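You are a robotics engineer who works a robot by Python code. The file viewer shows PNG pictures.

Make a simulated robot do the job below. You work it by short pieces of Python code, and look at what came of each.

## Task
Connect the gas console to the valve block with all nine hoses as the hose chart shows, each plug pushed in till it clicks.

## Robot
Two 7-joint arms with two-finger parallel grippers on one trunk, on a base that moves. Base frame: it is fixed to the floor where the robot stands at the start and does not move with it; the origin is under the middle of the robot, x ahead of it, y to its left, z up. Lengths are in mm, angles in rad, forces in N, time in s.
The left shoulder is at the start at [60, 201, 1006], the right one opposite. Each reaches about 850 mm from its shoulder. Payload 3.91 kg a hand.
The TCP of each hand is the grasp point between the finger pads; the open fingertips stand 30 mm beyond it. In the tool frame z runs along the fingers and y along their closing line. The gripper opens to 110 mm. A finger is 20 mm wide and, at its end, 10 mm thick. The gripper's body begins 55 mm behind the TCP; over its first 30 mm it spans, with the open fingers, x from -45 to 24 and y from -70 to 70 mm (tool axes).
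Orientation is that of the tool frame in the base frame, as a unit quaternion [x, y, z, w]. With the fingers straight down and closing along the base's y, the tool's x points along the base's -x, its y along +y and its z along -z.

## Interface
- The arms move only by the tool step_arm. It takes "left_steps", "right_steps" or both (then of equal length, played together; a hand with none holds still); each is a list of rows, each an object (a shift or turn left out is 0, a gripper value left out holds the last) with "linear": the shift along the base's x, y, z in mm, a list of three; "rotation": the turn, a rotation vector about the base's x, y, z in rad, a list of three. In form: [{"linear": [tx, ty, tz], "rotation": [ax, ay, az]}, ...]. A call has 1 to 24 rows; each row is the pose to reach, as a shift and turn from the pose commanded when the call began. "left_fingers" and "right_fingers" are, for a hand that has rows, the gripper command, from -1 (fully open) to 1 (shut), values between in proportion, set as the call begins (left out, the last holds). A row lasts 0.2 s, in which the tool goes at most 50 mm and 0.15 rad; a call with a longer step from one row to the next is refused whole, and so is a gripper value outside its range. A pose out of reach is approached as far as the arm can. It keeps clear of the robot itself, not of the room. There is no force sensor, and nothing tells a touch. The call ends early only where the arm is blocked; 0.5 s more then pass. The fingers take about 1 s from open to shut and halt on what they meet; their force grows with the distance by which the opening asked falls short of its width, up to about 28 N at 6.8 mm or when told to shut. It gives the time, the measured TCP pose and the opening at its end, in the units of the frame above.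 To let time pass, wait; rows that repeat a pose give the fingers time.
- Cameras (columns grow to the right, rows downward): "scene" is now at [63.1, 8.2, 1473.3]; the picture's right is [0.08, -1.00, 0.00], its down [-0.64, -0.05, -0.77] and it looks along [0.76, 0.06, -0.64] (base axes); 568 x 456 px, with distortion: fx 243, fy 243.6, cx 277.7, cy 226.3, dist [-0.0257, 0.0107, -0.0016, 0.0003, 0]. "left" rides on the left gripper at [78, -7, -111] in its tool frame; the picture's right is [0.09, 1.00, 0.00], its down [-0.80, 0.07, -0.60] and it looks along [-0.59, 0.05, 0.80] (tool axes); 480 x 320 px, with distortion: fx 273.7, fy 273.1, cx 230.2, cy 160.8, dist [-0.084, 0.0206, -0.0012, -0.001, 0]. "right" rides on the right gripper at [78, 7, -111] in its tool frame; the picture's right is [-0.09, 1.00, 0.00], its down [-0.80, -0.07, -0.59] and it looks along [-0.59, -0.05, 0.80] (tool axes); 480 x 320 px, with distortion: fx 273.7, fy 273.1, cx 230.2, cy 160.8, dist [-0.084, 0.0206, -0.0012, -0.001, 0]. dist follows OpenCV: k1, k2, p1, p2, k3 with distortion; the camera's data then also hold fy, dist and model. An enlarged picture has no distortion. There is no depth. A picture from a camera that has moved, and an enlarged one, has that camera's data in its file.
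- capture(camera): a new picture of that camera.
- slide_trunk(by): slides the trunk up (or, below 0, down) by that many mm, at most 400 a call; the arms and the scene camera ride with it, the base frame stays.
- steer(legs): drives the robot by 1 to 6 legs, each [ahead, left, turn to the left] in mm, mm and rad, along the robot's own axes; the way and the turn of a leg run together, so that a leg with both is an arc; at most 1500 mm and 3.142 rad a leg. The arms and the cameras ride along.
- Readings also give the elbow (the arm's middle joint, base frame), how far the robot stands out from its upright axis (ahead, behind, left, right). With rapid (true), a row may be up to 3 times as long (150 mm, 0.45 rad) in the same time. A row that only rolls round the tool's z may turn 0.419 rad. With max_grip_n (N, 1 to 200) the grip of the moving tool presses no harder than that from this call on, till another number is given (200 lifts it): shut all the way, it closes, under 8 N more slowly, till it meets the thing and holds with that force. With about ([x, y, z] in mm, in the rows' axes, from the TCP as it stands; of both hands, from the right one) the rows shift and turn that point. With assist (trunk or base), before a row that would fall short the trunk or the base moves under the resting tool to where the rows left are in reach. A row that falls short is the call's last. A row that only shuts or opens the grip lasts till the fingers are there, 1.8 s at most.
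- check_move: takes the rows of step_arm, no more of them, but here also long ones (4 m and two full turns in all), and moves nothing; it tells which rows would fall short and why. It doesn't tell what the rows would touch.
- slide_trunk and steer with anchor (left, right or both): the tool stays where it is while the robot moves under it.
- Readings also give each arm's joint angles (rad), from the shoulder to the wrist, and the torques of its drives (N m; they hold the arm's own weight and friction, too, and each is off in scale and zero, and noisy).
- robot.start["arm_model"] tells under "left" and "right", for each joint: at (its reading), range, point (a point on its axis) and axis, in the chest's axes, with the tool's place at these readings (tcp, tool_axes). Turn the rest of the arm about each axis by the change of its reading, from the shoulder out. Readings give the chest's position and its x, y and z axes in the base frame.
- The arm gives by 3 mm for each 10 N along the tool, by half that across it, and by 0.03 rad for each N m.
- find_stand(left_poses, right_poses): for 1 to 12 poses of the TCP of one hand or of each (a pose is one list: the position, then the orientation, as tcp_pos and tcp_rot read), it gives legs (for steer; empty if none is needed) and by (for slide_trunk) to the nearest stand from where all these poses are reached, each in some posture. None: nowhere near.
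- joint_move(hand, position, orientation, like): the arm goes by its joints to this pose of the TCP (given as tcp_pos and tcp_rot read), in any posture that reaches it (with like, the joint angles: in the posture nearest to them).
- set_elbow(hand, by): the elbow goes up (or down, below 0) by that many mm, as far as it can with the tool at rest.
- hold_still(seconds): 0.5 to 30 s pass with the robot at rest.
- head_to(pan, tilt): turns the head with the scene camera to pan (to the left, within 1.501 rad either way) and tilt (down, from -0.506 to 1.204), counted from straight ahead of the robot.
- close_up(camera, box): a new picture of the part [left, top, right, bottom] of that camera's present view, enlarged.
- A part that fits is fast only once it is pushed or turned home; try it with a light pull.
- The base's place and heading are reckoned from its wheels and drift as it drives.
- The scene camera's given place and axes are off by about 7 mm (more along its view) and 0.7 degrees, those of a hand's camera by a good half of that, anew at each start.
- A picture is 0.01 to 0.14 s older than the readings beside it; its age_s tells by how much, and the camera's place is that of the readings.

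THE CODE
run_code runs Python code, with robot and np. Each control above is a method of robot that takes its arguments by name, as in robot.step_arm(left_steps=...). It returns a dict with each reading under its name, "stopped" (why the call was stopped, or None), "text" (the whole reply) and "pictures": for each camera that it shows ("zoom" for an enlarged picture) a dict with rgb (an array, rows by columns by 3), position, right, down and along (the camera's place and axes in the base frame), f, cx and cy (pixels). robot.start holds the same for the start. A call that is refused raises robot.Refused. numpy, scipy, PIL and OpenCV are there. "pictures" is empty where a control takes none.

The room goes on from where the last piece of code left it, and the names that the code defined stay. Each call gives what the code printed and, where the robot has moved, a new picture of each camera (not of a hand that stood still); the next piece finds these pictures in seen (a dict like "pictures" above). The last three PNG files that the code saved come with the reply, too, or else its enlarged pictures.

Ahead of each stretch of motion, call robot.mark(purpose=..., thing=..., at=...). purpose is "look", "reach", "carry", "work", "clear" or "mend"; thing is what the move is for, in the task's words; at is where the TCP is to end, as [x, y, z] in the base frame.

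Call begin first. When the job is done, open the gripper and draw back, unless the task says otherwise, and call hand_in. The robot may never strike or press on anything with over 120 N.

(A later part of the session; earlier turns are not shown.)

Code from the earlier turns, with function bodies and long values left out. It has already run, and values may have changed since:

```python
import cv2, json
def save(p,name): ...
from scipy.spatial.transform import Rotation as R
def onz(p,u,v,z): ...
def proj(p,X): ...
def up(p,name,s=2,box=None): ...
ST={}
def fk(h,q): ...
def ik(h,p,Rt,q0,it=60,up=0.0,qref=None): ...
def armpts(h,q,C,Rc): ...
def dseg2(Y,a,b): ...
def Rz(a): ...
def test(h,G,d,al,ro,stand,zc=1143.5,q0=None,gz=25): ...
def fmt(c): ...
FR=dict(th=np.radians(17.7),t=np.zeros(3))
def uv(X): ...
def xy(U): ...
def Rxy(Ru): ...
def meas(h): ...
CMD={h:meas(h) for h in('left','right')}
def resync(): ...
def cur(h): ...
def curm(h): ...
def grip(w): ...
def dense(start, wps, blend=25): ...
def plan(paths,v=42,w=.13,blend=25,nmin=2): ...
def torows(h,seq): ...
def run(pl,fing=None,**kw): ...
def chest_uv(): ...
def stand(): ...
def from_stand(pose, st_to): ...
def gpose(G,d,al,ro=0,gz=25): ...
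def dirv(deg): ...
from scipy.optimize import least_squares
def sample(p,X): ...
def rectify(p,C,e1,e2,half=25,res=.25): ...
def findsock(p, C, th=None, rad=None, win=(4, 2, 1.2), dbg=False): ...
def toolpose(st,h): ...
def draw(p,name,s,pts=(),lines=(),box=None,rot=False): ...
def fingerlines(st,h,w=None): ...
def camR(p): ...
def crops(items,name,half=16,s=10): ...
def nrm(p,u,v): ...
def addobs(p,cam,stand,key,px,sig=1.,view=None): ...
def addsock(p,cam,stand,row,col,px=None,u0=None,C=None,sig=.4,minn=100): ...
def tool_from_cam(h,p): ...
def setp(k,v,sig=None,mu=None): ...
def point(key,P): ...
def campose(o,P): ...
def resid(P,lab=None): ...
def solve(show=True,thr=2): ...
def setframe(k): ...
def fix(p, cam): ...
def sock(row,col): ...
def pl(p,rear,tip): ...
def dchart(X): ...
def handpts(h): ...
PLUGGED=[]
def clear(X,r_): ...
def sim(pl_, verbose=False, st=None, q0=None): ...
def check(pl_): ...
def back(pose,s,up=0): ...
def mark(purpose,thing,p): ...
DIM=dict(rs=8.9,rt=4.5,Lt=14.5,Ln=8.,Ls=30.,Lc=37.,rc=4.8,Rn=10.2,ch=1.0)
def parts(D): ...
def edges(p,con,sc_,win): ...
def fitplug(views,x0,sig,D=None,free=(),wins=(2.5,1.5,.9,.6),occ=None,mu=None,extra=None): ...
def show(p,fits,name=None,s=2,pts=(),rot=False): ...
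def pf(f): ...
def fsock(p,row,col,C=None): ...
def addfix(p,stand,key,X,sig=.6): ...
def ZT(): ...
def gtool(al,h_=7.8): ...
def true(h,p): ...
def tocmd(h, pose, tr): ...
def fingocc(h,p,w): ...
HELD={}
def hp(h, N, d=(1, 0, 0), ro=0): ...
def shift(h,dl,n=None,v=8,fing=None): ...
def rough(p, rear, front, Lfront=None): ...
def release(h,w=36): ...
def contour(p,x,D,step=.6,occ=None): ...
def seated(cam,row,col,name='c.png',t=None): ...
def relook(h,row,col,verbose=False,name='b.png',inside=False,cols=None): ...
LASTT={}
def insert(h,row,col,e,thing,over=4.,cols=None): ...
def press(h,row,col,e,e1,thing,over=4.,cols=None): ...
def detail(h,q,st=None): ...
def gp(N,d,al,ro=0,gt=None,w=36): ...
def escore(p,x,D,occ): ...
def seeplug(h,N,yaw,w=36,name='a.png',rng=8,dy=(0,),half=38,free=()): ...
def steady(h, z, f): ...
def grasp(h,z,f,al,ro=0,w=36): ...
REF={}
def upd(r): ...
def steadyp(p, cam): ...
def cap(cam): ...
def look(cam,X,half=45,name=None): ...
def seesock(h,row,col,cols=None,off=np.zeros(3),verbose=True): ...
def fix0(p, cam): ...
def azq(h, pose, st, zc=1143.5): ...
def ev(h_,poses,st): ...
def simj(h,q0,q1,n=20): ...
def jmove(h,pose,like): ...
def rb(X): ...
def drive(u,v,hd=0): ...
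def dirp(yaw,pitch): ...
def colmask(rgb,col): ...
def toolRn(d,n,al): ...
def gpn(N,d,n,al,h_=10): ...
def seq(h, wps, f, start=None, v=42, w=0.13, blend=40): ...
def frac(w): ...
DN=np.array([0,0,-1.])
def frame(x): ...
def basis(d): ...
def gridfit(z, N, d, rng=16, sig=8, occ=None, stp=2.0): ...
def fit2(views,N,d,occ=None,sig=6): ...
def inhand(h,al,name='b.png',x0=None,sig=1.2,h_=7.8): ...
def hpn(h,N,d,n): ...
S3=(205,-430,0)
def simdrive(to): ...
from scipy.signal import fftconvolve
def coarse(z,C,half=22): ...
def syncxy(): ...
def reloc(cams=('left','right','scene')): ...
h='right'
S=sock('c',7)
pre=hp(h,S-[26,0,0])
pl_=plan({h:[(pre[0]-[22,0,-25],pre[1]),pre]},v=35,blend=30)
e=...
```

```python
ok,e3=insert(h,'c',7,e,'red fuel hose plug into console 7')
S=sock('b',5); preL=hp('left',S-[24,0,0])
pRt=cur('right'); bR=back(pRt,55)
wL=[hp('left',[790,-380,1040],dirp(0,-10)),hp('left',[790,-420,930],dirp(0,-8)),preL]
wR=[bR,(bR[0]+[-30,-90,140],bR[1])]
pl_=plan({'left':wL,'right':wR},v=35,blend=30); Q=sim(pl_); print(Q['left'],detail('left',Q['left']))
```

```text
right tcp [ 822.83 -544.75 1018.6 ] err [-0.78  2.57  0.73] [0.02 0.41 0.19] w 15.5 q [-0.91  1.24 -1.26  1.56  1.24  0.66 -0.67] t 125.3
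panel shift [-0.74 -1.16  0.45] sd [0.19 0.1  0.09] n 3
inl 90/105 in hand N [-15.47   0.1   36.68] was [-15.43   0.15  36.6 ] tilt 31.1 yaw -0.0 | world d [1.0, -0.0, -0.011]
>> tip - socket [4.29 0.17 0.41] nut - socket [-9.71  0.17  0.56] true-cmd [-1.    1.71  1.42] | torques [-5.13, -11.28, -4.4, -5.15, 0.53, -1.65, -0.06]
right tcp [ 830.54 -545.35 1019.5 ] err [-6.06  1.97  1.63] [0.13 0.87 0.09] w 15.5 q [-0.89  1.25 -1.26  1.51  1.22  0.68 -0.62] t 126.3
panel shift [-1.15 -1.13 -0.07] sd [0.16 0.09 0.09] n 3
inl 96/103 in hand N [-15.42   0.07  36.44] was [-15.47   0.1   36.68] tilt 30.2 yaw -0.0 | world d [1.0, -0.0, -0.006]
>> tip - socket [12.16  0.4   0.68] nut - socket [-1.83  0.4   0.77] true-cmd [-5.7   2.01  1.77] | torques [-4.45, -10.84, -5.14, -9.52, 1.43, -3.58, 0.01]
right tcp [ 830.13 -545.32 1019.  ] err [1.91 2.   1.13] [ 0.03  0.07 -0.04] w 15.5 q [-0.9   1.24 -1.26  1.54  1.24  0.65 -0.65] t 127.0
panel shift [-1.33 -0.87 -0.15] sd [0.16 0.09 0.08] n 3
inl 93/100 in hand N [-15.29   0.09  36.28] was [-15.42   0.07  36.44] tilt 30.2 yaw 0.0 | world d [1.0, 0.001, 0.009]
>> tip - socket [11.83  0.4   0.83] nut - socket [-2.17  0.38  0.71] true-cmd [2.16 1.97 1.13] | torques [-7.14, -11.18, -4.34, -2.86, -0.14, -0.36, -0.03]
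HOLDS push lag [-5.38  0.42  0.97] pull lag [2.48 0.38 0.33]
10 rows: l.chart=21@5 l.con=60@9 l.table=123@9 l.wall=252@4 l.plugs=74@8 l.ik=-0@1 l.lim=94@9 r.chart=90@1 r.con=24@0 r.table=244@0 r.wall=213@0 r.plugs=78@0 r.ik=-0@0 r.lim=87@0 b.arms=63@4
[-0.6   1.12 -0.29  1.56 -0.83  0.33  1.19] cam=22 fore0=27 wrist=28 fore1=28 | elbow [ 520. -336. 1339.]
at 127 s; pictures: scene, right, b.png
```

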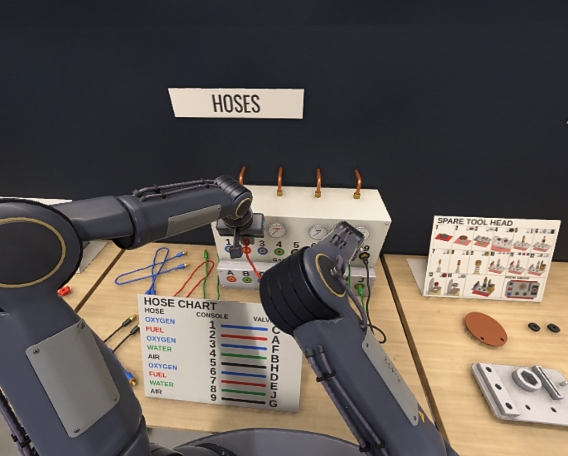

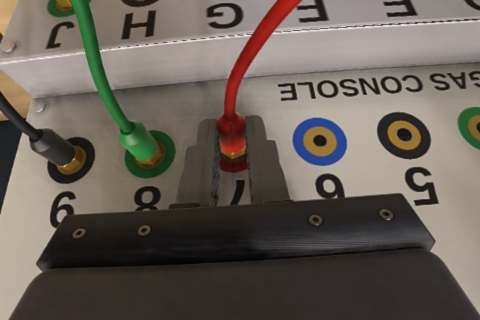

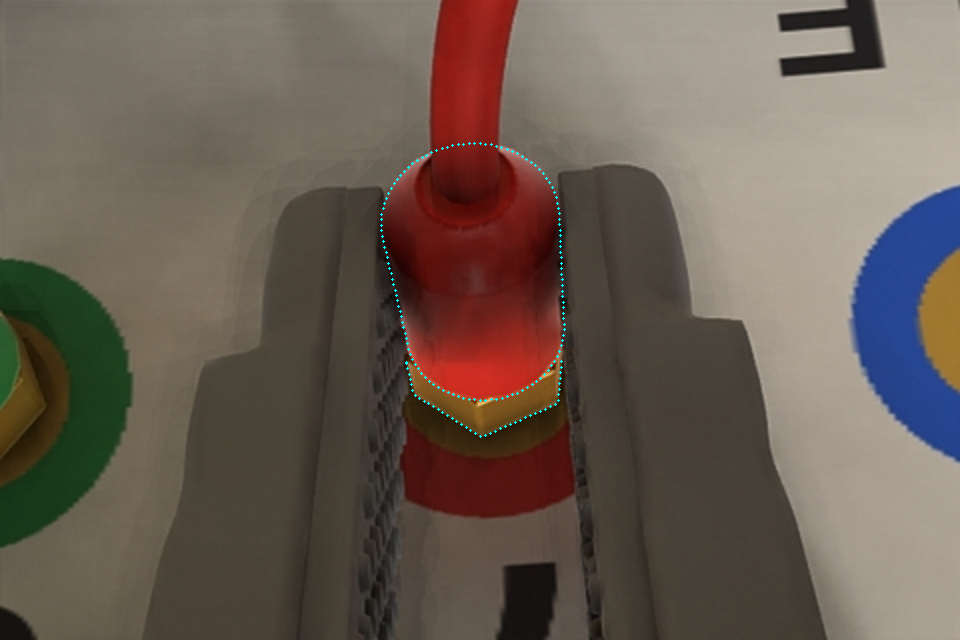

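```python
def relook(h,row,col,verbose=False,name='b.png',inside=False,cols=None):
    t,obs=seesock(h,row,col,verbose=verbose,cols=cols,off=LASTT.get(h,np.zeros(3)))
    if inside: DIM['notip']=1
    try: zi,fi=inhand(h,28,x0=HELD[h],name=name)
    finally: DIM.pop('notip',None)
    S=sock(row,col)+t; lag=true(h,zi)[0]-t-cur(h)[0]; n=fi['N']-S; rr=fi['N']-zi['position']; rr/=np.linalg.norm(rr)
    k=-(n[1:]@rr[1:])/(rr[1:]@rr[1:]); gap=n[0]+k*rr[0]
    print('>> tip - socket',fi['N']+14*fi['d']-S,'nut - socket',n,('gap if on axis %.2f (ray %.1f)'%(gap,k) if inside else ''),'true-cmd',lag,'| torques',ST[h+'_joint torques'])
    return dict(n=n,d=fi['d'],lag=lag,tip=fi['N']+14*fi['d']-S,t=t,gap=gap)
def press(h,row,col,e,e1,thing,over=4.,cols=None):
    shift(h,[9+over,0,0],n=4)
    e2=relook(h,row,col,inside=True,cols=cols); dl=e2['lag']-e['lag']
    if e2['gap']<-1.5: print('NOT HOME',dl); return False,e2
    mark('work','light pull: '+thing,cur(h)[0]+[dl[0]-3,0,0])
    shift(h,[dl[0]-3,0,0],n=2)
    e3=relook(h,row,col,inside=True,cols=cols); dl3=e3['lag']-e['lag']
    ok=dl3[0]>1.7 and e3['gap']>-1.5; print('HOLDS' if ok else 'LOOSE?','push lag',dl,'pull lag',dl3)
    if ok and (row,col) not in PLUGGED: PLUGGED.append((row,col))
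    return ok,e3
parkR=gp(np.array([720,-700,1160]),dirv(35),31)
mark('clear','red fuel hose plug in 7',parkR[0]); release('right',36)
wL=[hp('left',[792,-330,1075],dirp(0,-6)),hp('left',[792,-385,1010],dirp(0,-10))]
pl_=plan({'left':wL,'right':[bR,parkR]},v=40,blend=30); Q=sim(pl_)
if check(pl_):
    mark('carry','red fuel hose plug to valve block E',hp('left',S)[0]); run(pl_)
    print(detail('left',ST['left_joint angles']),uv(ST['right_elbow']))
    pl_=plan({'left':[hp('left',[792,-420,930],dirp(0,-8)),preL]},v=30,blend=30); Q=sim(pl_); print(Q['left'],detail('left',Q['left'])); check(pl_)
    t,_=seesock('left','b',5)
save(cap('left'),'a.png')
```

```text
right tcp [ 827.25 -546.66 1017.8 ] err [-0.97  0.65 -0.07] [ 0.03  0.07 -0.04] w 35.5 q [-0.9   1.25 -1.27  1.55  1.26  0.67 -0.66] t 127.8
9 rows: l.chart=42@8 l.con=60@8 l.table=265@8 l.wall=249@8 l.plugs=138@8 l.ik=-0@3 l.lim=106@0 r.chart=94@0 r.con=27@0 r.table=249@0 r.wall=216@0 r.plugs=84@0 r.ik=-0@3 r.lim=87@0 b.arms=122@0
every row is in reach
left tcp [ 768.14 -384.75 1038.  ] err [ 2.36  0.27 -0.79] [-0.39 -0.15  0.23] w 15.3 q [-0.3   0.8   0.13  1.48 -0.7   0.85  0.81] t 130.8
right tcp [ 693.16 -719.34 1181.9 ] err [-0.2  -0.69 -1.17] [ 0.09  0.1  -0.23] w 35.5 q [-0.91  0.51 -1.53  1.7   0.81  1.11 -1.47] t 130.8
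cam=42 brkt=75 flange=108 link1=111 | elbow [ 497. -215. 1390.] [ 366.27 -605.91 1465.1 ]
7 rows: l.chart=22@6 l.con=60@6 l.table=123@6 l.wall=250@0 l.plugs=74@4 l.ik=-0@6 l.lim=94@6 b.arms=222@3
[-0.58  1.12 -0.27  1.55 -0.86  0.34  1.21] cam=22 fore0=27 wrist=28 fore1=28 | elbow [ 522. -333. 1339.]
every row is in reach
   b 3 [ 0.   -1.47  1.3 ] 180 0.09 [18.01 11.06]
   b 4 [ 0.   -0.95  1.33] 111 0.09 [17.98 11.06]
   b 5 [ 0.   -0.53  1.48] 180 0.1 [18.01 11.05]
   b 6 [ 0.   -0.01  1.58] 180 0.1 [18.   11.04]
panel shift [ 1.14 -0.78 -0.3 ] sd [0.08 0.04 0.12] n 4
at 131 s; pictures: scene, right, left, a.png
```

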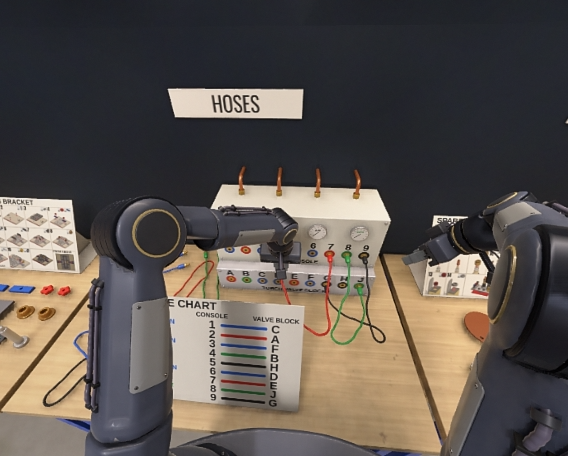

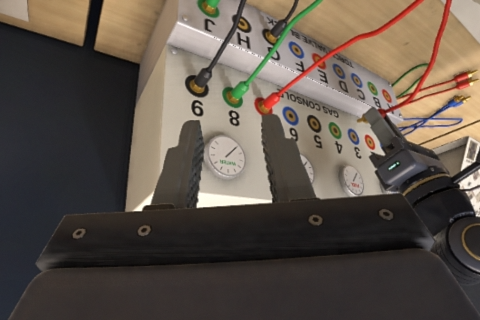

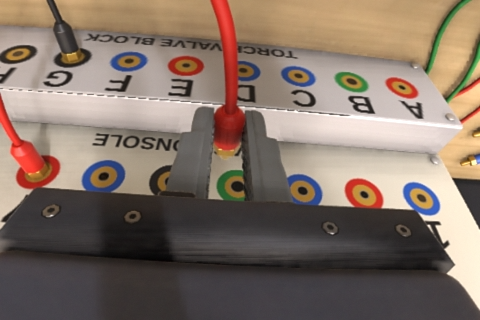

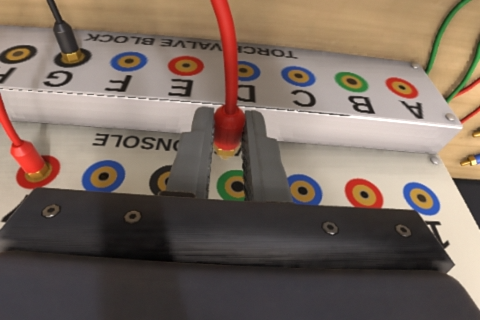

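```python
h='left'
def swivel(h,pose,q0,angs=(-25,-12,0,12,25)):
    C,Rc=chest_uv(); p=Rc.T@(pose[0]-C); Rm=Rc.T@pose[1]; q,e=ik(h,p,Rm,q0,it=50,up=.3)
    for a in angs:
        qq=q.copy(); n=max(1,abs(a)//3)
        for i in range(n):
            pp,Rr,P_,A=fk(h,qq); J=np.vstack([np.cross(A,pp-P_).T/300,A.T]); nv=np.linalg.svd(J)[2][-1]
            ax=P_[5]-P_[1]; ax/=np.linalg.norm(ax); rel=P_[3]-P_[1]; rel-=ax*(rel@ax); de=nv[:3]@np.cross(A[:3],P_[3]-P_[:3]); rate=de@np.cross(ax,rel)/(rel@rel)
            qq,_=ik(h,p,Rm,qq+nv*np.radians(a)/n/rate,it=10)
        print('  swivel',a,detail(h,qq))
swivel(h,preL,np.array(ST['left_joint angles']))
run({h:pl_[h][:4]}); print(detail(h,ST['left_joint angles']))
C,Rc=chest_uv(); q,_=ik(h,Rc.T@(preL[0]-C),Rc.T@preL[1],ST['left_joint angles']); print('predicted',detail(h,q))
if clear(*armpts(h,q,C,Rc))['chart']>10:
    run({h:pl_[h][4:]}); print(detail(h,ST['left_joint angles']))
    e=relook(h,'b',5,verbose=True)
```

```text
swivel -25 cam=22 wrist=28 fore0=30 fore1=30 | elbow [ 559. -250. 1313.]
  swivel -12 cam=22 wrist=28 fore0=29 fore1=30 | elbow [ 539. -295. 1332.]
  swivel 0 cam=22 fore0=27 wrist=28 fore1=28 | elbow [ 519. -339. 1339.]
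  swivel 12 cam=22 fore0=25 fore1=25 wrist=28 | elbow [ 499. -379. 1337.]
  swivel 25 fore1=20 cam=22 fore0=22 wrist=28 | elbow [ 475. -424. 1323.]
left tcp [ 765.73 -419.4   956.3 ] err [ 0.25 -1.16 -1.11] [-0.31  0.29  0.06] w 15.3 q [-0.39  0.98  0.01  1.51 -0.8   0.64  1.  ] t 132.1
cam=31 link2=60 brkt=60 wrist=66 | elbow [ 526. -264. 1358.]
predicted cam=22 fore0=28 wrist=28 fore1=29 | elbow [ 527. -321. 1338.]
left tcp [ 769.32 -431.58  903.  ] err [ 0.15 -2.43 -0.38] [-0.25  0.39 -0.08] w 15.3 q [-0.52  1.11 -0.18  1.55 -0.99  0.38  1.3 ] t 133.2
cam=22 fore0=28 wrist=28 fore1=29 | elbow [ 530. -317. 1336.]
   b 3 [ 0.   -0.28  0.5 ] 180 0.1 [18.22 11.18]
   b 4 [ 0.   -0.4   0.57] 167 0.1 [18.21 11.18]
   b 5 [ 0.   -0.53  0.73] 94 0.17 [18.15 11.18]
   b 6 [ 0.   -0.66  0.76] 180 0.1 [18.23 11.18]
panel shift [-0.56 -0.57  0.94] sd [0.09 0.05 0.06] n 4
inl 105/111 in hand N [-17.28   0.07  34.26] was [-17.56   0.02  34.75] tilt 25.5 yaw 0.1 | world d [1.0, 0.003, -0.006]
>> tip - socket [-10.94  -2.12  -0.2 ] nut - socket [-24.94  -2.16  -0.11]  true-cmd [-0.32 -2.11 -0.24] | torques [-5.72, -15.83, 0.87, -4.31, -0.03, -0.32, 0.11]
at 133 s; pictures: scene, left, b.png
```

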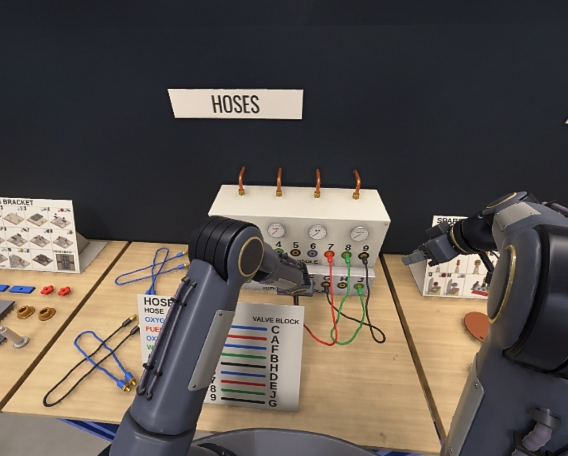

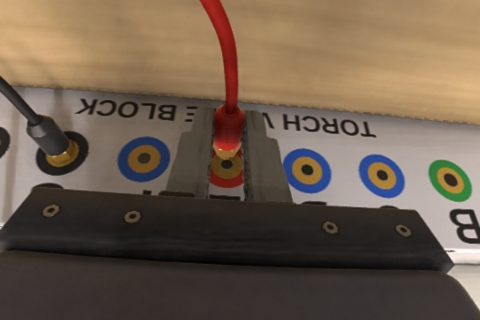

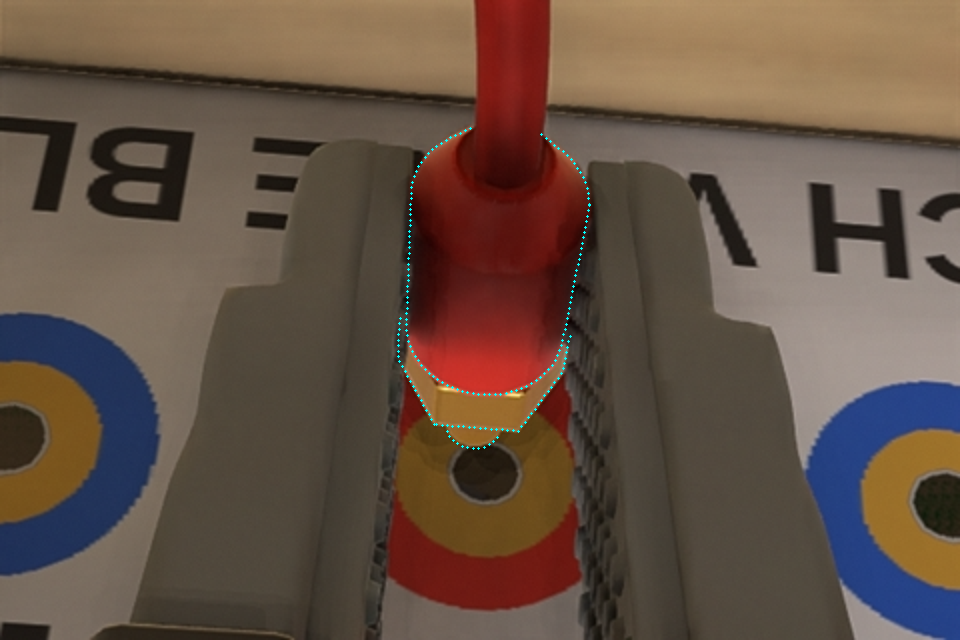

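```python
ok,e3=insert(h,'b',5,e,'red fuel hose plug into valve block E')
Zl=look('scene',[700,130,830],350); up(Zl,'c.png',2)
```

```text
left tcp [ 784.06 -429.49  903.1 ] err [-1.05 -2.46 -0.48] [-0.25  0.39 -0.08] w 15.3 q [-0.47  1.12 -0.15  1.5  -0.97  0.41  1.24] t 134.3
panel shift [-0.37  0.13 -0.33] sd [0.08 0.04 0.06] n 4
inl 90/100 in hand N [-17.43   0.07  34.24] was [-17.28   0.07  34.26] tilt 24.9 yaw 0.0 | world d [1.0, 0.0, 0.005]
>> tip - socket [ 3.93 -0.    0.53] nut - socket [-10.07  -0.     0.46] gap if on axis -9.34 (ray 0.9) true-cmd [-1.54 -2.05  0.04] | torques [-4.49, -16.06, -0.17, -5.38, -0.29, -0.31, 0.11]
left tcp [ 793.74 -428.64  903.9 ] err [-4.37 -1.62  0.32] [-0.13  0.62  0.05] w 15.3 q [-0.45  1.13 -0.12  1.45 -0.95  0.45  1.19] t 135.4
panel shift [-0.03  0.85 -1.02] sd [0.08 0.05 0.06] n 4
inl 94/97 in hand N [-17.21   0.11  33.94] was [-17.43   0.07  34.24] tilt 25.3 yaw 0.1 | world d [1.0, 0.001, -0.007]
>> tip - socket [13.26 -0.    0.5 ] nut - socket [-0.74 -0.03  0.59] gap if on axis 0.22 (ray 1.1) true-cmd [-4.77 -2.15  0.13] | torques [-3.98, -16.69, -0.96, -8.02, -0.91, -0.87, 0.04]
left tcp [ 793.49 -428.45  903.4 ] err [ 2.83 -1.42 -0.18] [-0.3  -0.09 -0.19] w 15.3 q [-0.46  1.13 -0.14  1.47 -0.97  0.42  1.22] t 136.1
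panel shift [-1.1  -0.77  0.39] sd [0.07 0.05 0.06] n 4
inl 93/98 in hand N [-17.08   0.11  33.77] was [-17.21   0.11  33.94] tilt 25.4 yaw 0.1 | world d [1.0, -0.003, 0.005]
>> tip - socket [13.    0.03  0.61] nut - socket [-1.    0.07  0.55] gap if on axis -0.10 (ray 1.0) true-cmd [ 2.31 -1.93 -0.4 ] | torques [-4.54, -14.21, 0.49, -2.28, 0.22, 0.37, 0.09]
HOLDS push lag [-4.45 -0.03  0.36] pull lag [ 2.63  0.19 -0.17]
at 136 s; pictures: scene, left, b.png, c.png
```

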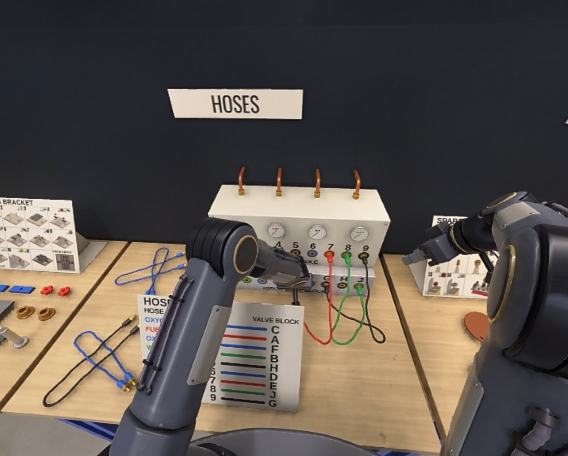

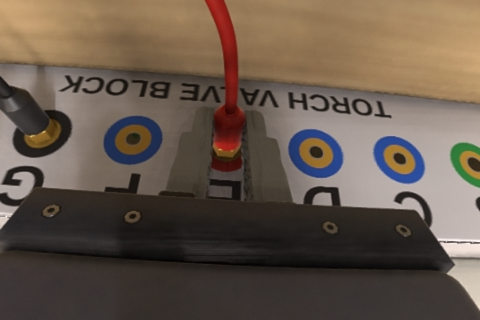

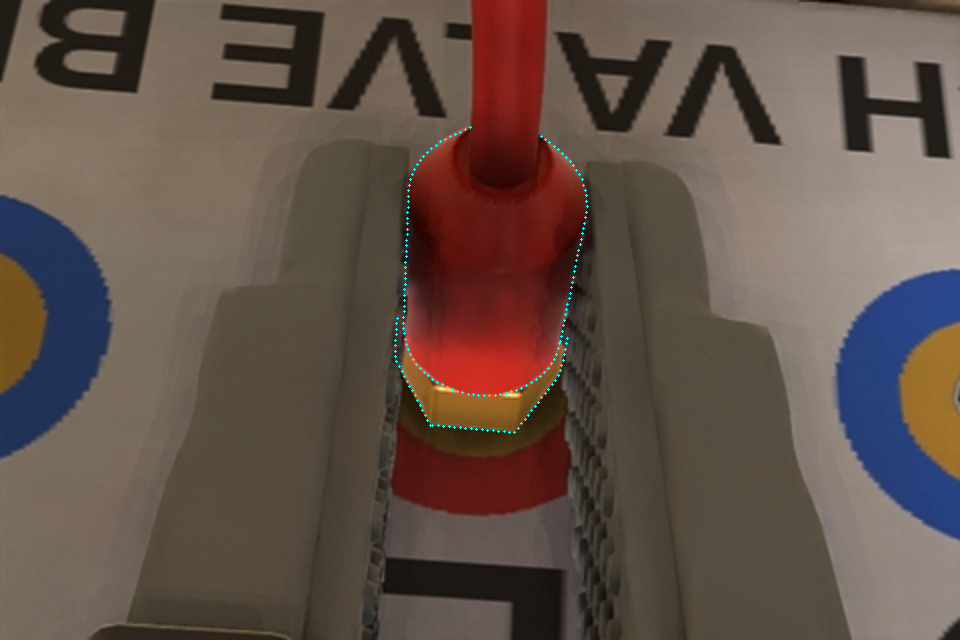

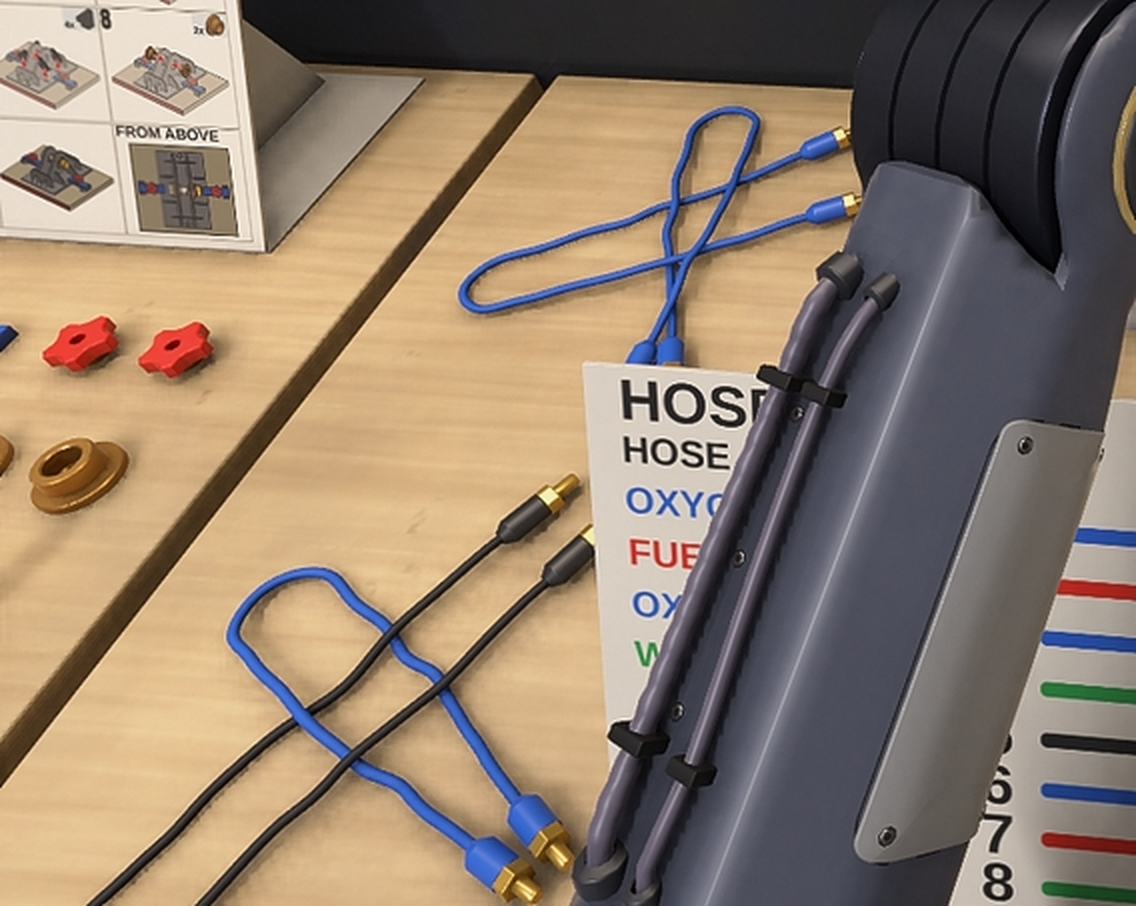

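```python
SP=(222,15,20)
def out_of_gap(h,row,col,dv=0):
    p,Rm=cur(h); S=sock(row,col)
    return [(p+[-8,0,42],Rm),hp(h,[792,S[1]+dv*.4,1010],dirp(0,-10)),hp(h,[780,S[1]+dv,1110],dirp(0,-10))]
hovL=from_stand(gpn([580,400,1150],DN,dirv(-65),31),SP)
hovR=from_stand(gp(np.array([640,140,1160]),dirv(178),26),SP); print(hovL[0],hovR[0])
wL=out_of_gap('left','b',5,50)
midL=gp(np.array([700,-270,1160]),dirp(55,-45),26,ro=10)
pl1=plan({'left':wL},v=42,blend=30); n1=len(pl1['left'])
pl_=plan({'left':wL+[midL,hovL],'right':[gp(np.array([690,-640,1165]),dirv(85),28),hovR]},v=45,w=.145,blend=30); Q=sim(pl_); print(Q); okc=check(pl_)
save(cap('left'),'a.png')
```

```text
[ 671.63 -172.88 1182.52] [ 667.93 -469.97 1183.55]
21 rows: l.chart=26@2 l.con=57@1 l.table=145@0 l.wall=242@0 l.plugs=61@0 l.ik=-0@2 l.lim=46@20 r.chart=172@20 r.con=105@20 r.table=269@0 r.wall=230@20 r.plugs=228@20 r.ik=-0@5 r.lim=23@20 b.arms=214@2
{'left': array([ 0.21,  0.4 , -0.27,  1.51,  0.73,  1.55,  1.04]), 'right': array([-0.71,  0.79, -0.63,  1.13,  0.34,  1.78, -2.55])}
every row is in reach
at 136 s; pictures: scene, a.png
```

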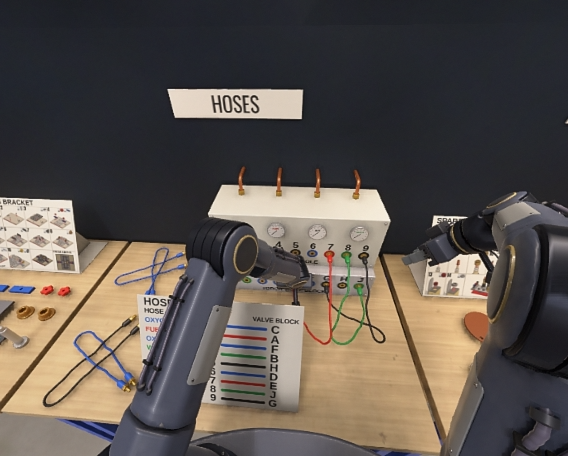

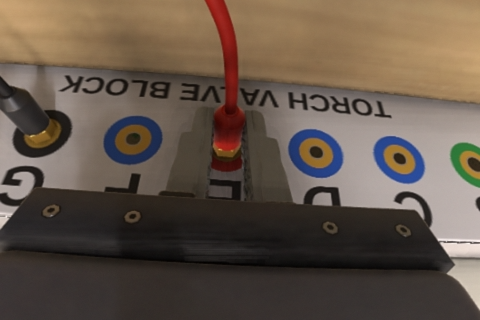

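```python
SP=(218,10,27)
hovL=from_stand(gpn([560,420,1150],DN,dirv(-60),31),SP)
hovR=from_stand(gp(np.array([640,150,1160]),dirv(182),26),SP)
pl_=plan({'left':wL+[midL,hovL],'right':[gp(np.array([690,-640,1165]),dirv(85),28),hovR]},v=45,w=.145,blend=30); Q=sim(pl_); print(Q)
if check(pl_):
    mark('clear','red fuel hose plug in E',wL[-1][0]); release('left',36)
    mark('reach','blue oxygen hose, plug for valve block C',[760,140,850]); run(pl_)
    if simdrive(SP)>20:
        drive(*SP); syncxy()
        Zl=look('scene',[800,130,830],220); up(Zl,'c.png',2)
```

```text
21 rows: l.chart=26@2 l.con=57@1 l.table=144@0 l.wall=242@0 l.plugs=61@0 l.ik=-0@15 l.lim=49@20 r.chart=181@20 r.con=105@20 r.table=269@0 r.wall=230@20 r.plugs=228@19 r.ik=-0@9 r.lim=23@20 b.arms=214@2
{'left': array([ 0.17,  0.45, -0.23,  1.45,  0.74,  1.52,  1.08]), 'right': array([-0.66,  0.74, -0.66,  1.18,  0.32,  1.77, -2.59])}
every row is in reach
left tcp [ 791.31 -427.72  902.8 ] err [ 0.65 -0.69 -0.78] [-0.25  0.39 -0.08] w 35.4 q [-0.46  1.13 -0.14  1.47 -0.96  0.43  1.21] t 136.9
left tcp [ 695.26 -203.61 1181.7 ] err [ 0.27 -1.38 -0.82] [0.12 0.06 0.1 ] w 35.4 q [0.38 0.44 0.08 1.47 0.63 1.45 1.17] t 142.3
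right tcp [ 669.71 -511.52 1182.3 ] err [-1.4   1.28 -1.25] [ 0.05  0.17 -0.1 ] w 35.5 q [-0.73  0.78 -0.82  1.19  0.4   1.8  -2.66] t 142.3
l.chart=82 l.con=122 l.table=269 l.wall=291 l.plugs=313 r.chart=60 r.con=80 r.table=269 r.wall=184 r.plugs=199 legL=47 legR=92
left carried cmd - measured [-3.3   4.98  1.12] [0.   0.02 0.06]
right carried cmd - measured [-1.77  5.67  0.45] [ 0.08 -0.1   0.38]
drive None [216.36  16.35  28.5 ] 145.3
at 145 s; pictures: scene, right, left, c.png
```

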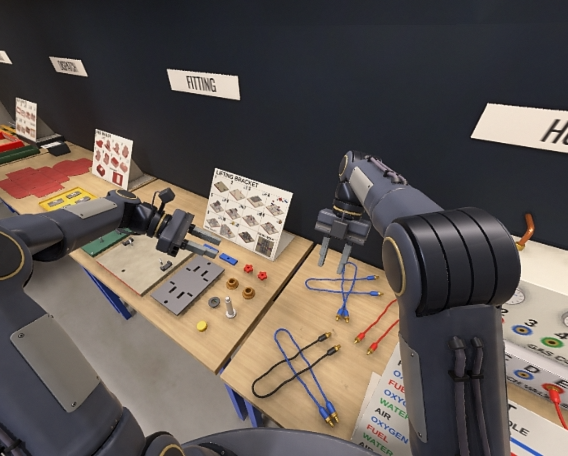

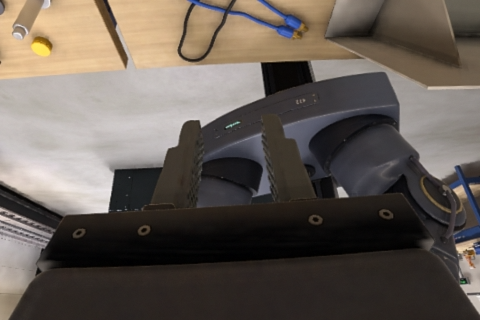

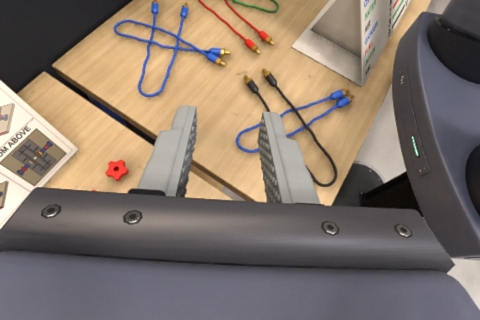

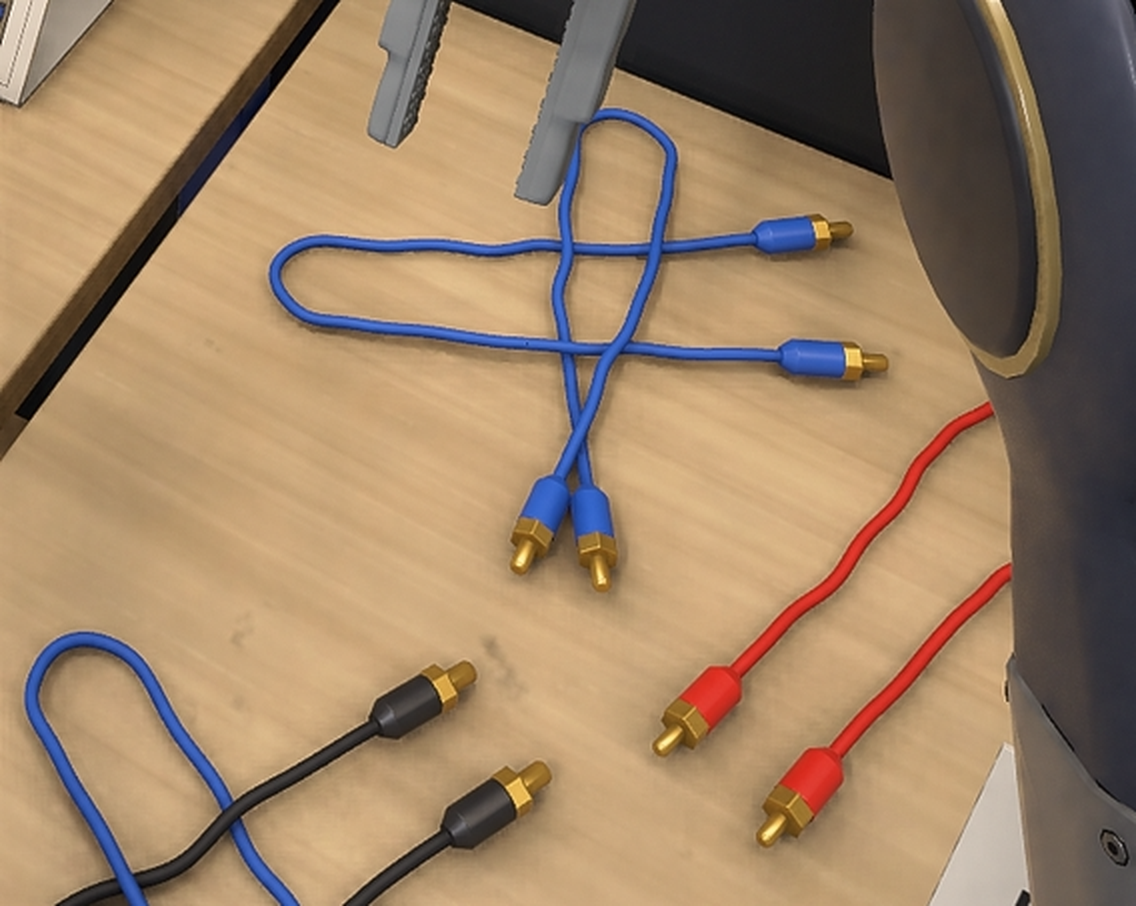

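```python
DIM['rt']=4.
z,fa=seeplug('scene',*rough(Zl,(558/2,475/2),(518/2,570/2)),rng=6,dy=(-6,0,6),free=('rt',))
z,fb=seeplug('scene',*rough(Zl,(586/2,484/2),(602/2,586/2)),rng=6,dy=(-6,0,6),name='b.png',free=('rt',))
def gapinfo(fa,fb):
    d=fa['d']; l=np.cross([0,0,1],d)
    for s in(14,0,-8,-20,-30,-36):
        X=fb['N']+s*fb['d']-fa['N']; print(s,'other plug at s=%.1f lateral %.1f'%(X@d,X@l))
gapinfo(fa,fb)
```

```text
{'rt': np.float64(3.938189923176807)}
N [748.2  127.14 829.02] yaw/pitch/roll [-179.11   -0.51    1.47] inl 214/229 sd [0.15 0.05 0.2 ] [0.19 0.51]
{'rt': np.float64(3.8955819278313846)}
N [757.69  99.13 829.  ] yaw/pitch/roll [-153.02    4.31    4.52] inl 218/236 sd [0.15 0.05 0.2 ] [0.22 0.48]
14 other plug at s=3.5 lateral 34.3
0 other plug at s=-9.0 lateral 28.2
-8 other plug at s=-16.2 lateral 24.6
-20 other plug at s=-26.9 lateral 19.4
-30 other plug at s=-35.9 lateral 15.0
-36 other plug at s=-41.3 lateral 12.4
at 145 s; pictures: a.png, b.png
```

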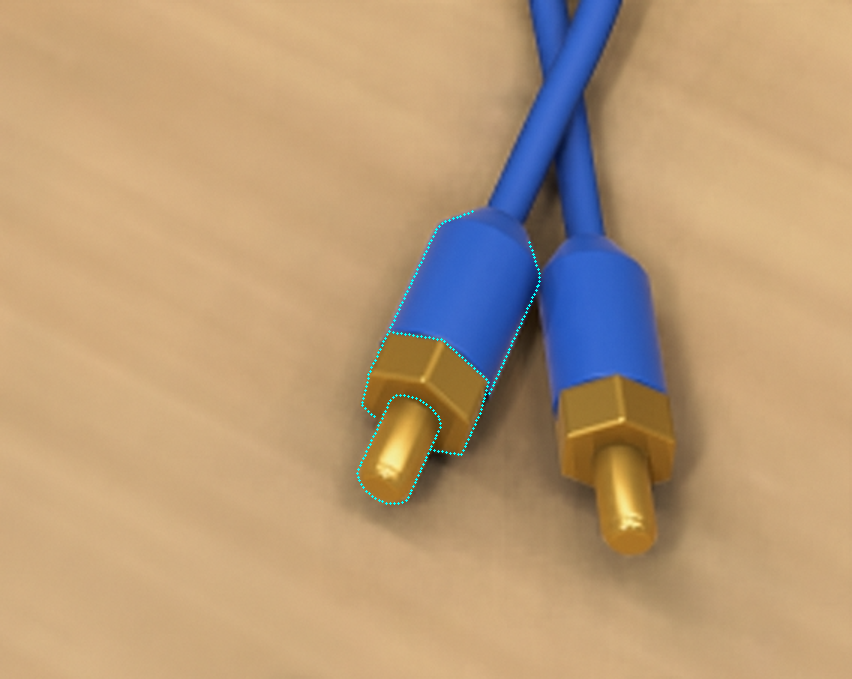

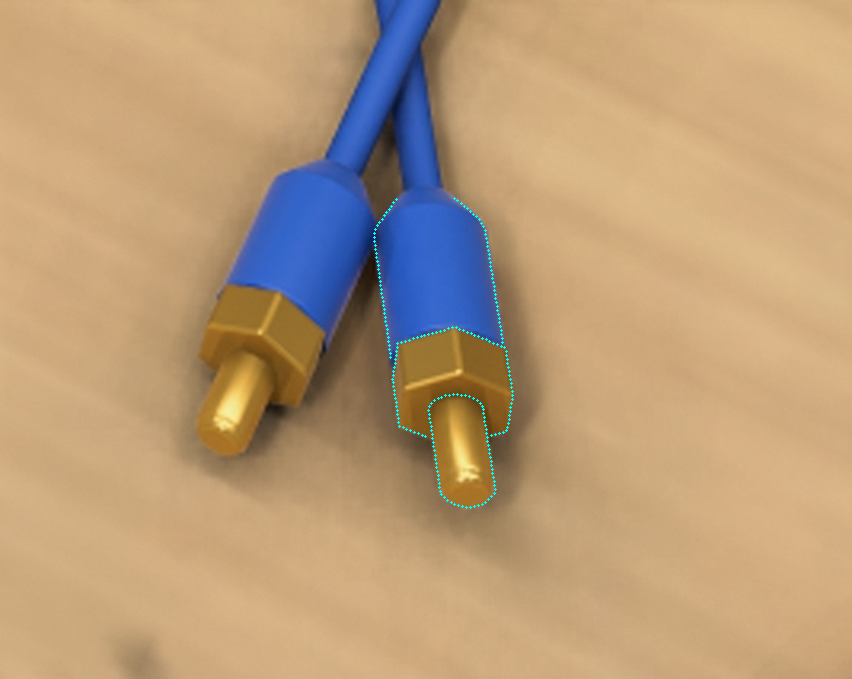

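```python
h='right'; N=fa['N']; yaw=np.degrees(fa['x'][3])%360; d=dirv(yaw)
g=gp(N,d,26); pre=(g[0]+27*d+[0,0,32],g[1])
pl_=plan({h:[(pre[0]+[0,0,50],pre[1]),pre]},v=42,blend=40); Q=sim(pl_); print(Q[h]); sim(dict(right=[g]),q0=Q)
if check(pl_):
    mark('reach','blue oxygen hose, plug for valve block C',g[0]); run(pl_,fing={h:grip(21.5)}); z,f=seeplug(h,N,yaw,w=21.5,rng=5)
    z_,fb=seeplug(h,fb['N'],np.degrees(fb['x'][3]),w=21.5,rng=5,name='b.png'); gapinfo(f,fb)
```

```text
9 rows: r.chart=104@8 r.con=213@8 r.table=103@8 r.wall=133@7 r.plugs=484@8 r.ik=-0@5 r.lim=18@5 b.arms=285@0
[-0.18  1.21 -0.45  1.13  0.29  1.26 -2.81]
1 rows: r.chart=72@0 r.con=204@0 r.table=71@0 r.wall=106@0 r.plugs=483@0 r.ik=-0@0 r.lim=19@0 b.arms=293@0
every row is in reach
right tcp [751.38 127.33 882.1 ] err [-0.46  0.13 -2.47] [ 0.1   0.03 -0.18] w 21.7 q [-0.22  1.22 -0.52  1.14  0.36  1.27 -2.85] t 148.3
N [748.11 126.64 828.99] yaw/pitch/roll [180.66  -0.87   0.25] inl 197/209 sd [0.25 0.08 0.18] [0.23 0.47]
N [754.48  98.55 829.21] yaw/pitch/roll [-154.38    1.97    4.56] inl 149/212 sd [0.27 0.1  0.19] [0.29 0.7 ]
14 other plug at s=6.6 lateral 34.1
0 other plug at s=-6.1 lateral 28.2
-8 other plug at s=-13.3 lateral 24.8
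-20 other plug at s=-24.2 lateral 19.7
-30 other plug at s=-33.2 lateral 15.5
-36 other plug at s=-38.6 lateral 13.0
at 148 s; pictures: scene, right, a.png, b.png
```

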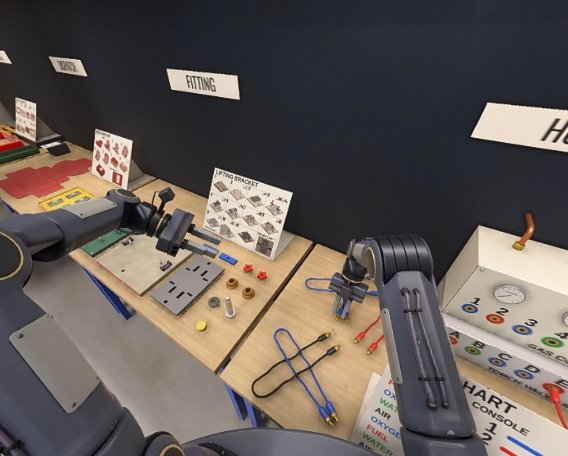

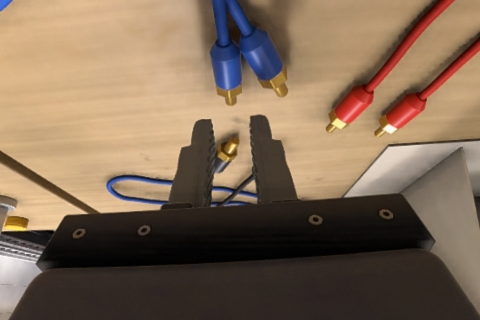

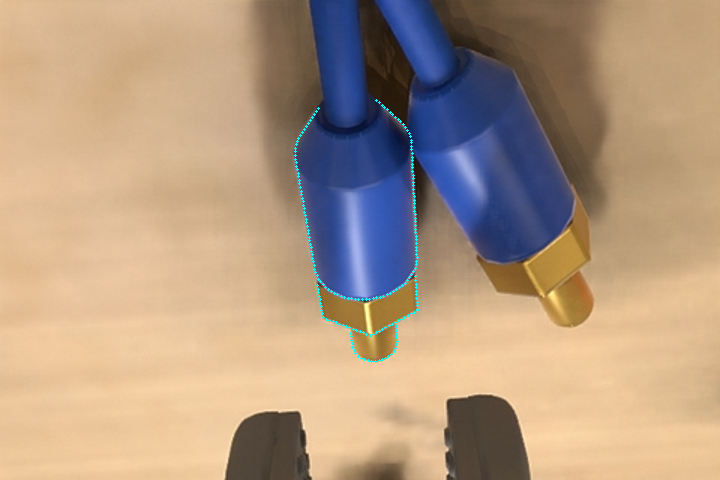

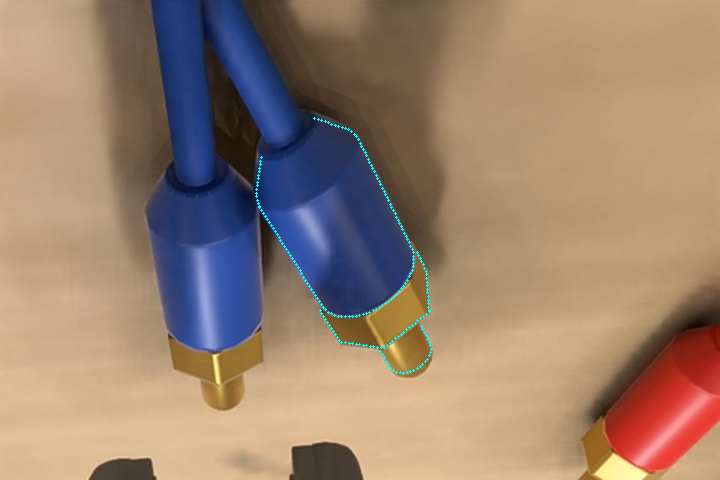

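```python
N,tr=steady(h,z,f); yaw=np.degrees(f['x'][3]); d=dirv(yaw); l=dirv(yaw+90)
c=tocmd(h,gp(N-.6*l,d,26),tr)
run(plan({h:[(c[0]+26*d+[0,0,1],c[1]),(c[0]+[0,0,.3],c[1])]},v=10,blend=6))
z,f=seeplug(h,N,yaw,w=21.5,rng=4); N2,tr=steady(h,z,f); print('plug moved',N2-N,np.degrees(f['x'][3])-yaw,'tool',tr[0]-gp(N2,f['d']*[1,1,0],26)[0])
```

```text
right tcp [776.71 128.27 851.9 ] err [-0.53  0.56 -1.11] [ 0.06  0.03 -0.14] w 21.5 q [-0.14  1.32 -0.5   0.98  0.35  1.31 -2.84] t 150.0
N [748.91 126.11 829.19] yaw/pitch/roll [181.02   0.33  -8.55] inl 172/184 sd [0.37 0.09 0.18] [0.27 0.41]
plug moved [ 1.48 -0.55  0.  ] 0.3607340230371676 tool [-1.54  1.36  0.69]
at 150 s; pictures: scene, right, a.png
```

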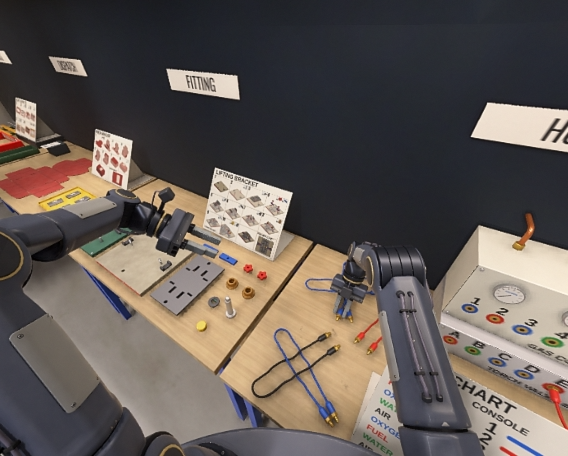

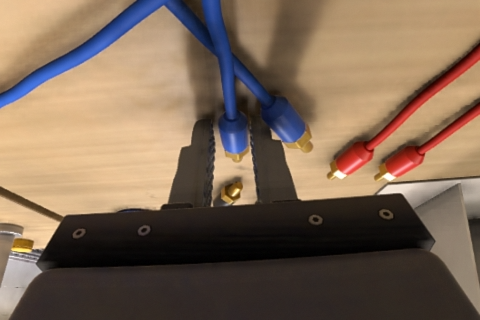

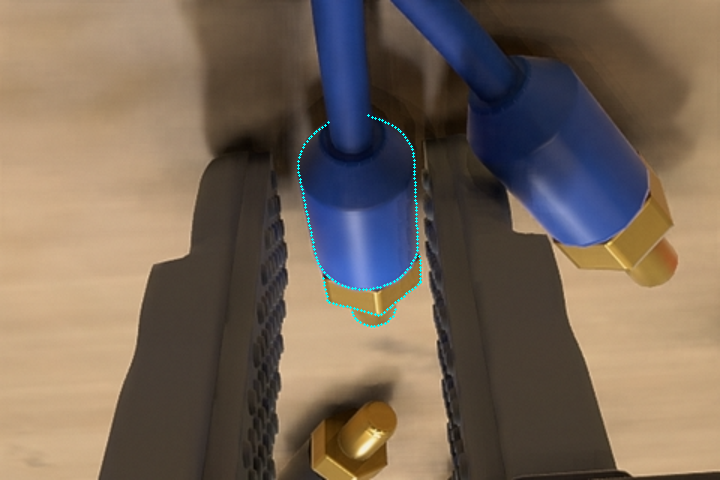

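```python
c=(cur(h)[0]+[1.3,-.8,-.5],cur(h)[1]); run({h:[c]},fing={h:1.})
zi,fi=inhand(h,26,name='a.png')
X=onz(Zl,567/2,347/2,824); print('crossing',X)
top=X[:2]+[8,5]+[25,50]
wp=[hp(h,[760,128,890],dirv(178)),hp(h,[800,160,1050],dirp(130,10)),hp(h,[*(top-[10,8]),1220],dirp(78,32)),hp(h,[*top,1340],dirp(52,50))]
nA=19; A=seq(h,wp,frac([.5]+[1]*(nA-2)+[.8]),w=.14,blend=50); B=seq(h,[hp(h,[*top,1490],dirp(52,52))],frac([1.2,1.1,1,1,1,1,1,1,1,.8,.5]),start=wp[-1])
Np=np.array([*(X[:2]+[8,5]),965.]); gc=gpn(Np,DN,dirv(-50),31); preC=back(gc,130)
Lr=seq('left',[preC],frac([0]*12+[.5]+[1]*15+[.8,.4]))
pl_={'right':A+B,'left':Lr}; Q=sim(pl_); print(Q)
if 14<ST['right_grip_width']<17.5 and check(pl_):
    mark('carry','blue oxygen hose, drawn up out of the heap',B[-1][0]); run(pl_,fing={'left':grip(60)})
    Zl=look('scene',[830,150,900],220); up(Zl,'c.png',2)
```

```text
right tcp [777.78 126.75 850.7 ] err [-0.76 -0.16 -1.81] [-0.12  0.31 -0.08] w 16.6 q [-0.14  1.32 -0.5   0.98  0.34  1.31 -2.85] t 153.6
inl 103/110 in hand N [-15.29  -0.08  33.85] was [-17.22   0.    34.6 ] tilt 25.8 yaw -0.6 | world d [-1.0, 0.0, 0.006]
crossing [858.24 150.74 824.  ]
right largest step 0.99
right largest step 0.4
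left largest step 0.47
30 rows: l.chart=294@29 l.con=420@29 l.table=238@29 l.wall=234@29 l.plugs=703@29 l.ik=-0@3 l.lim=52@11 r.chart=81@0 r.con=126@10 r.table=92@0 r.wall=90@5 r.plugs=476@8 r.ik=-0@3 r.lim=19@0 b.arms=250@24
{'left': array([-0.28,  0.98, -0.18,  1.27,  1.09,  0.88,  1.2 ]), 'right': array([-0.73,  0.41, -0.86,  1.07,  0.86,  0.64, -0.9 ])}
every row is in reach
right tcp [ 867.41  177.12 1480.6 ] err [-1.41 -0.05 -1.61] [-0.08  0.01  0.07] w 16.6 q [-0.74  0.4  -0.86  1.08  0.85  0.63 -0.91] t 161.6
left tcp [ 782.18  256.99 1064.1 ] err [ 0.98 -0.09 -0.38] [ 0.05 -0.02 -0.09] w 59.5 q [-0.08  0.97  0.16  1.28  0.77  0.74  1.35] t 161.6
at 162 s; pictures: scene, right, left, a.png, c.png
```

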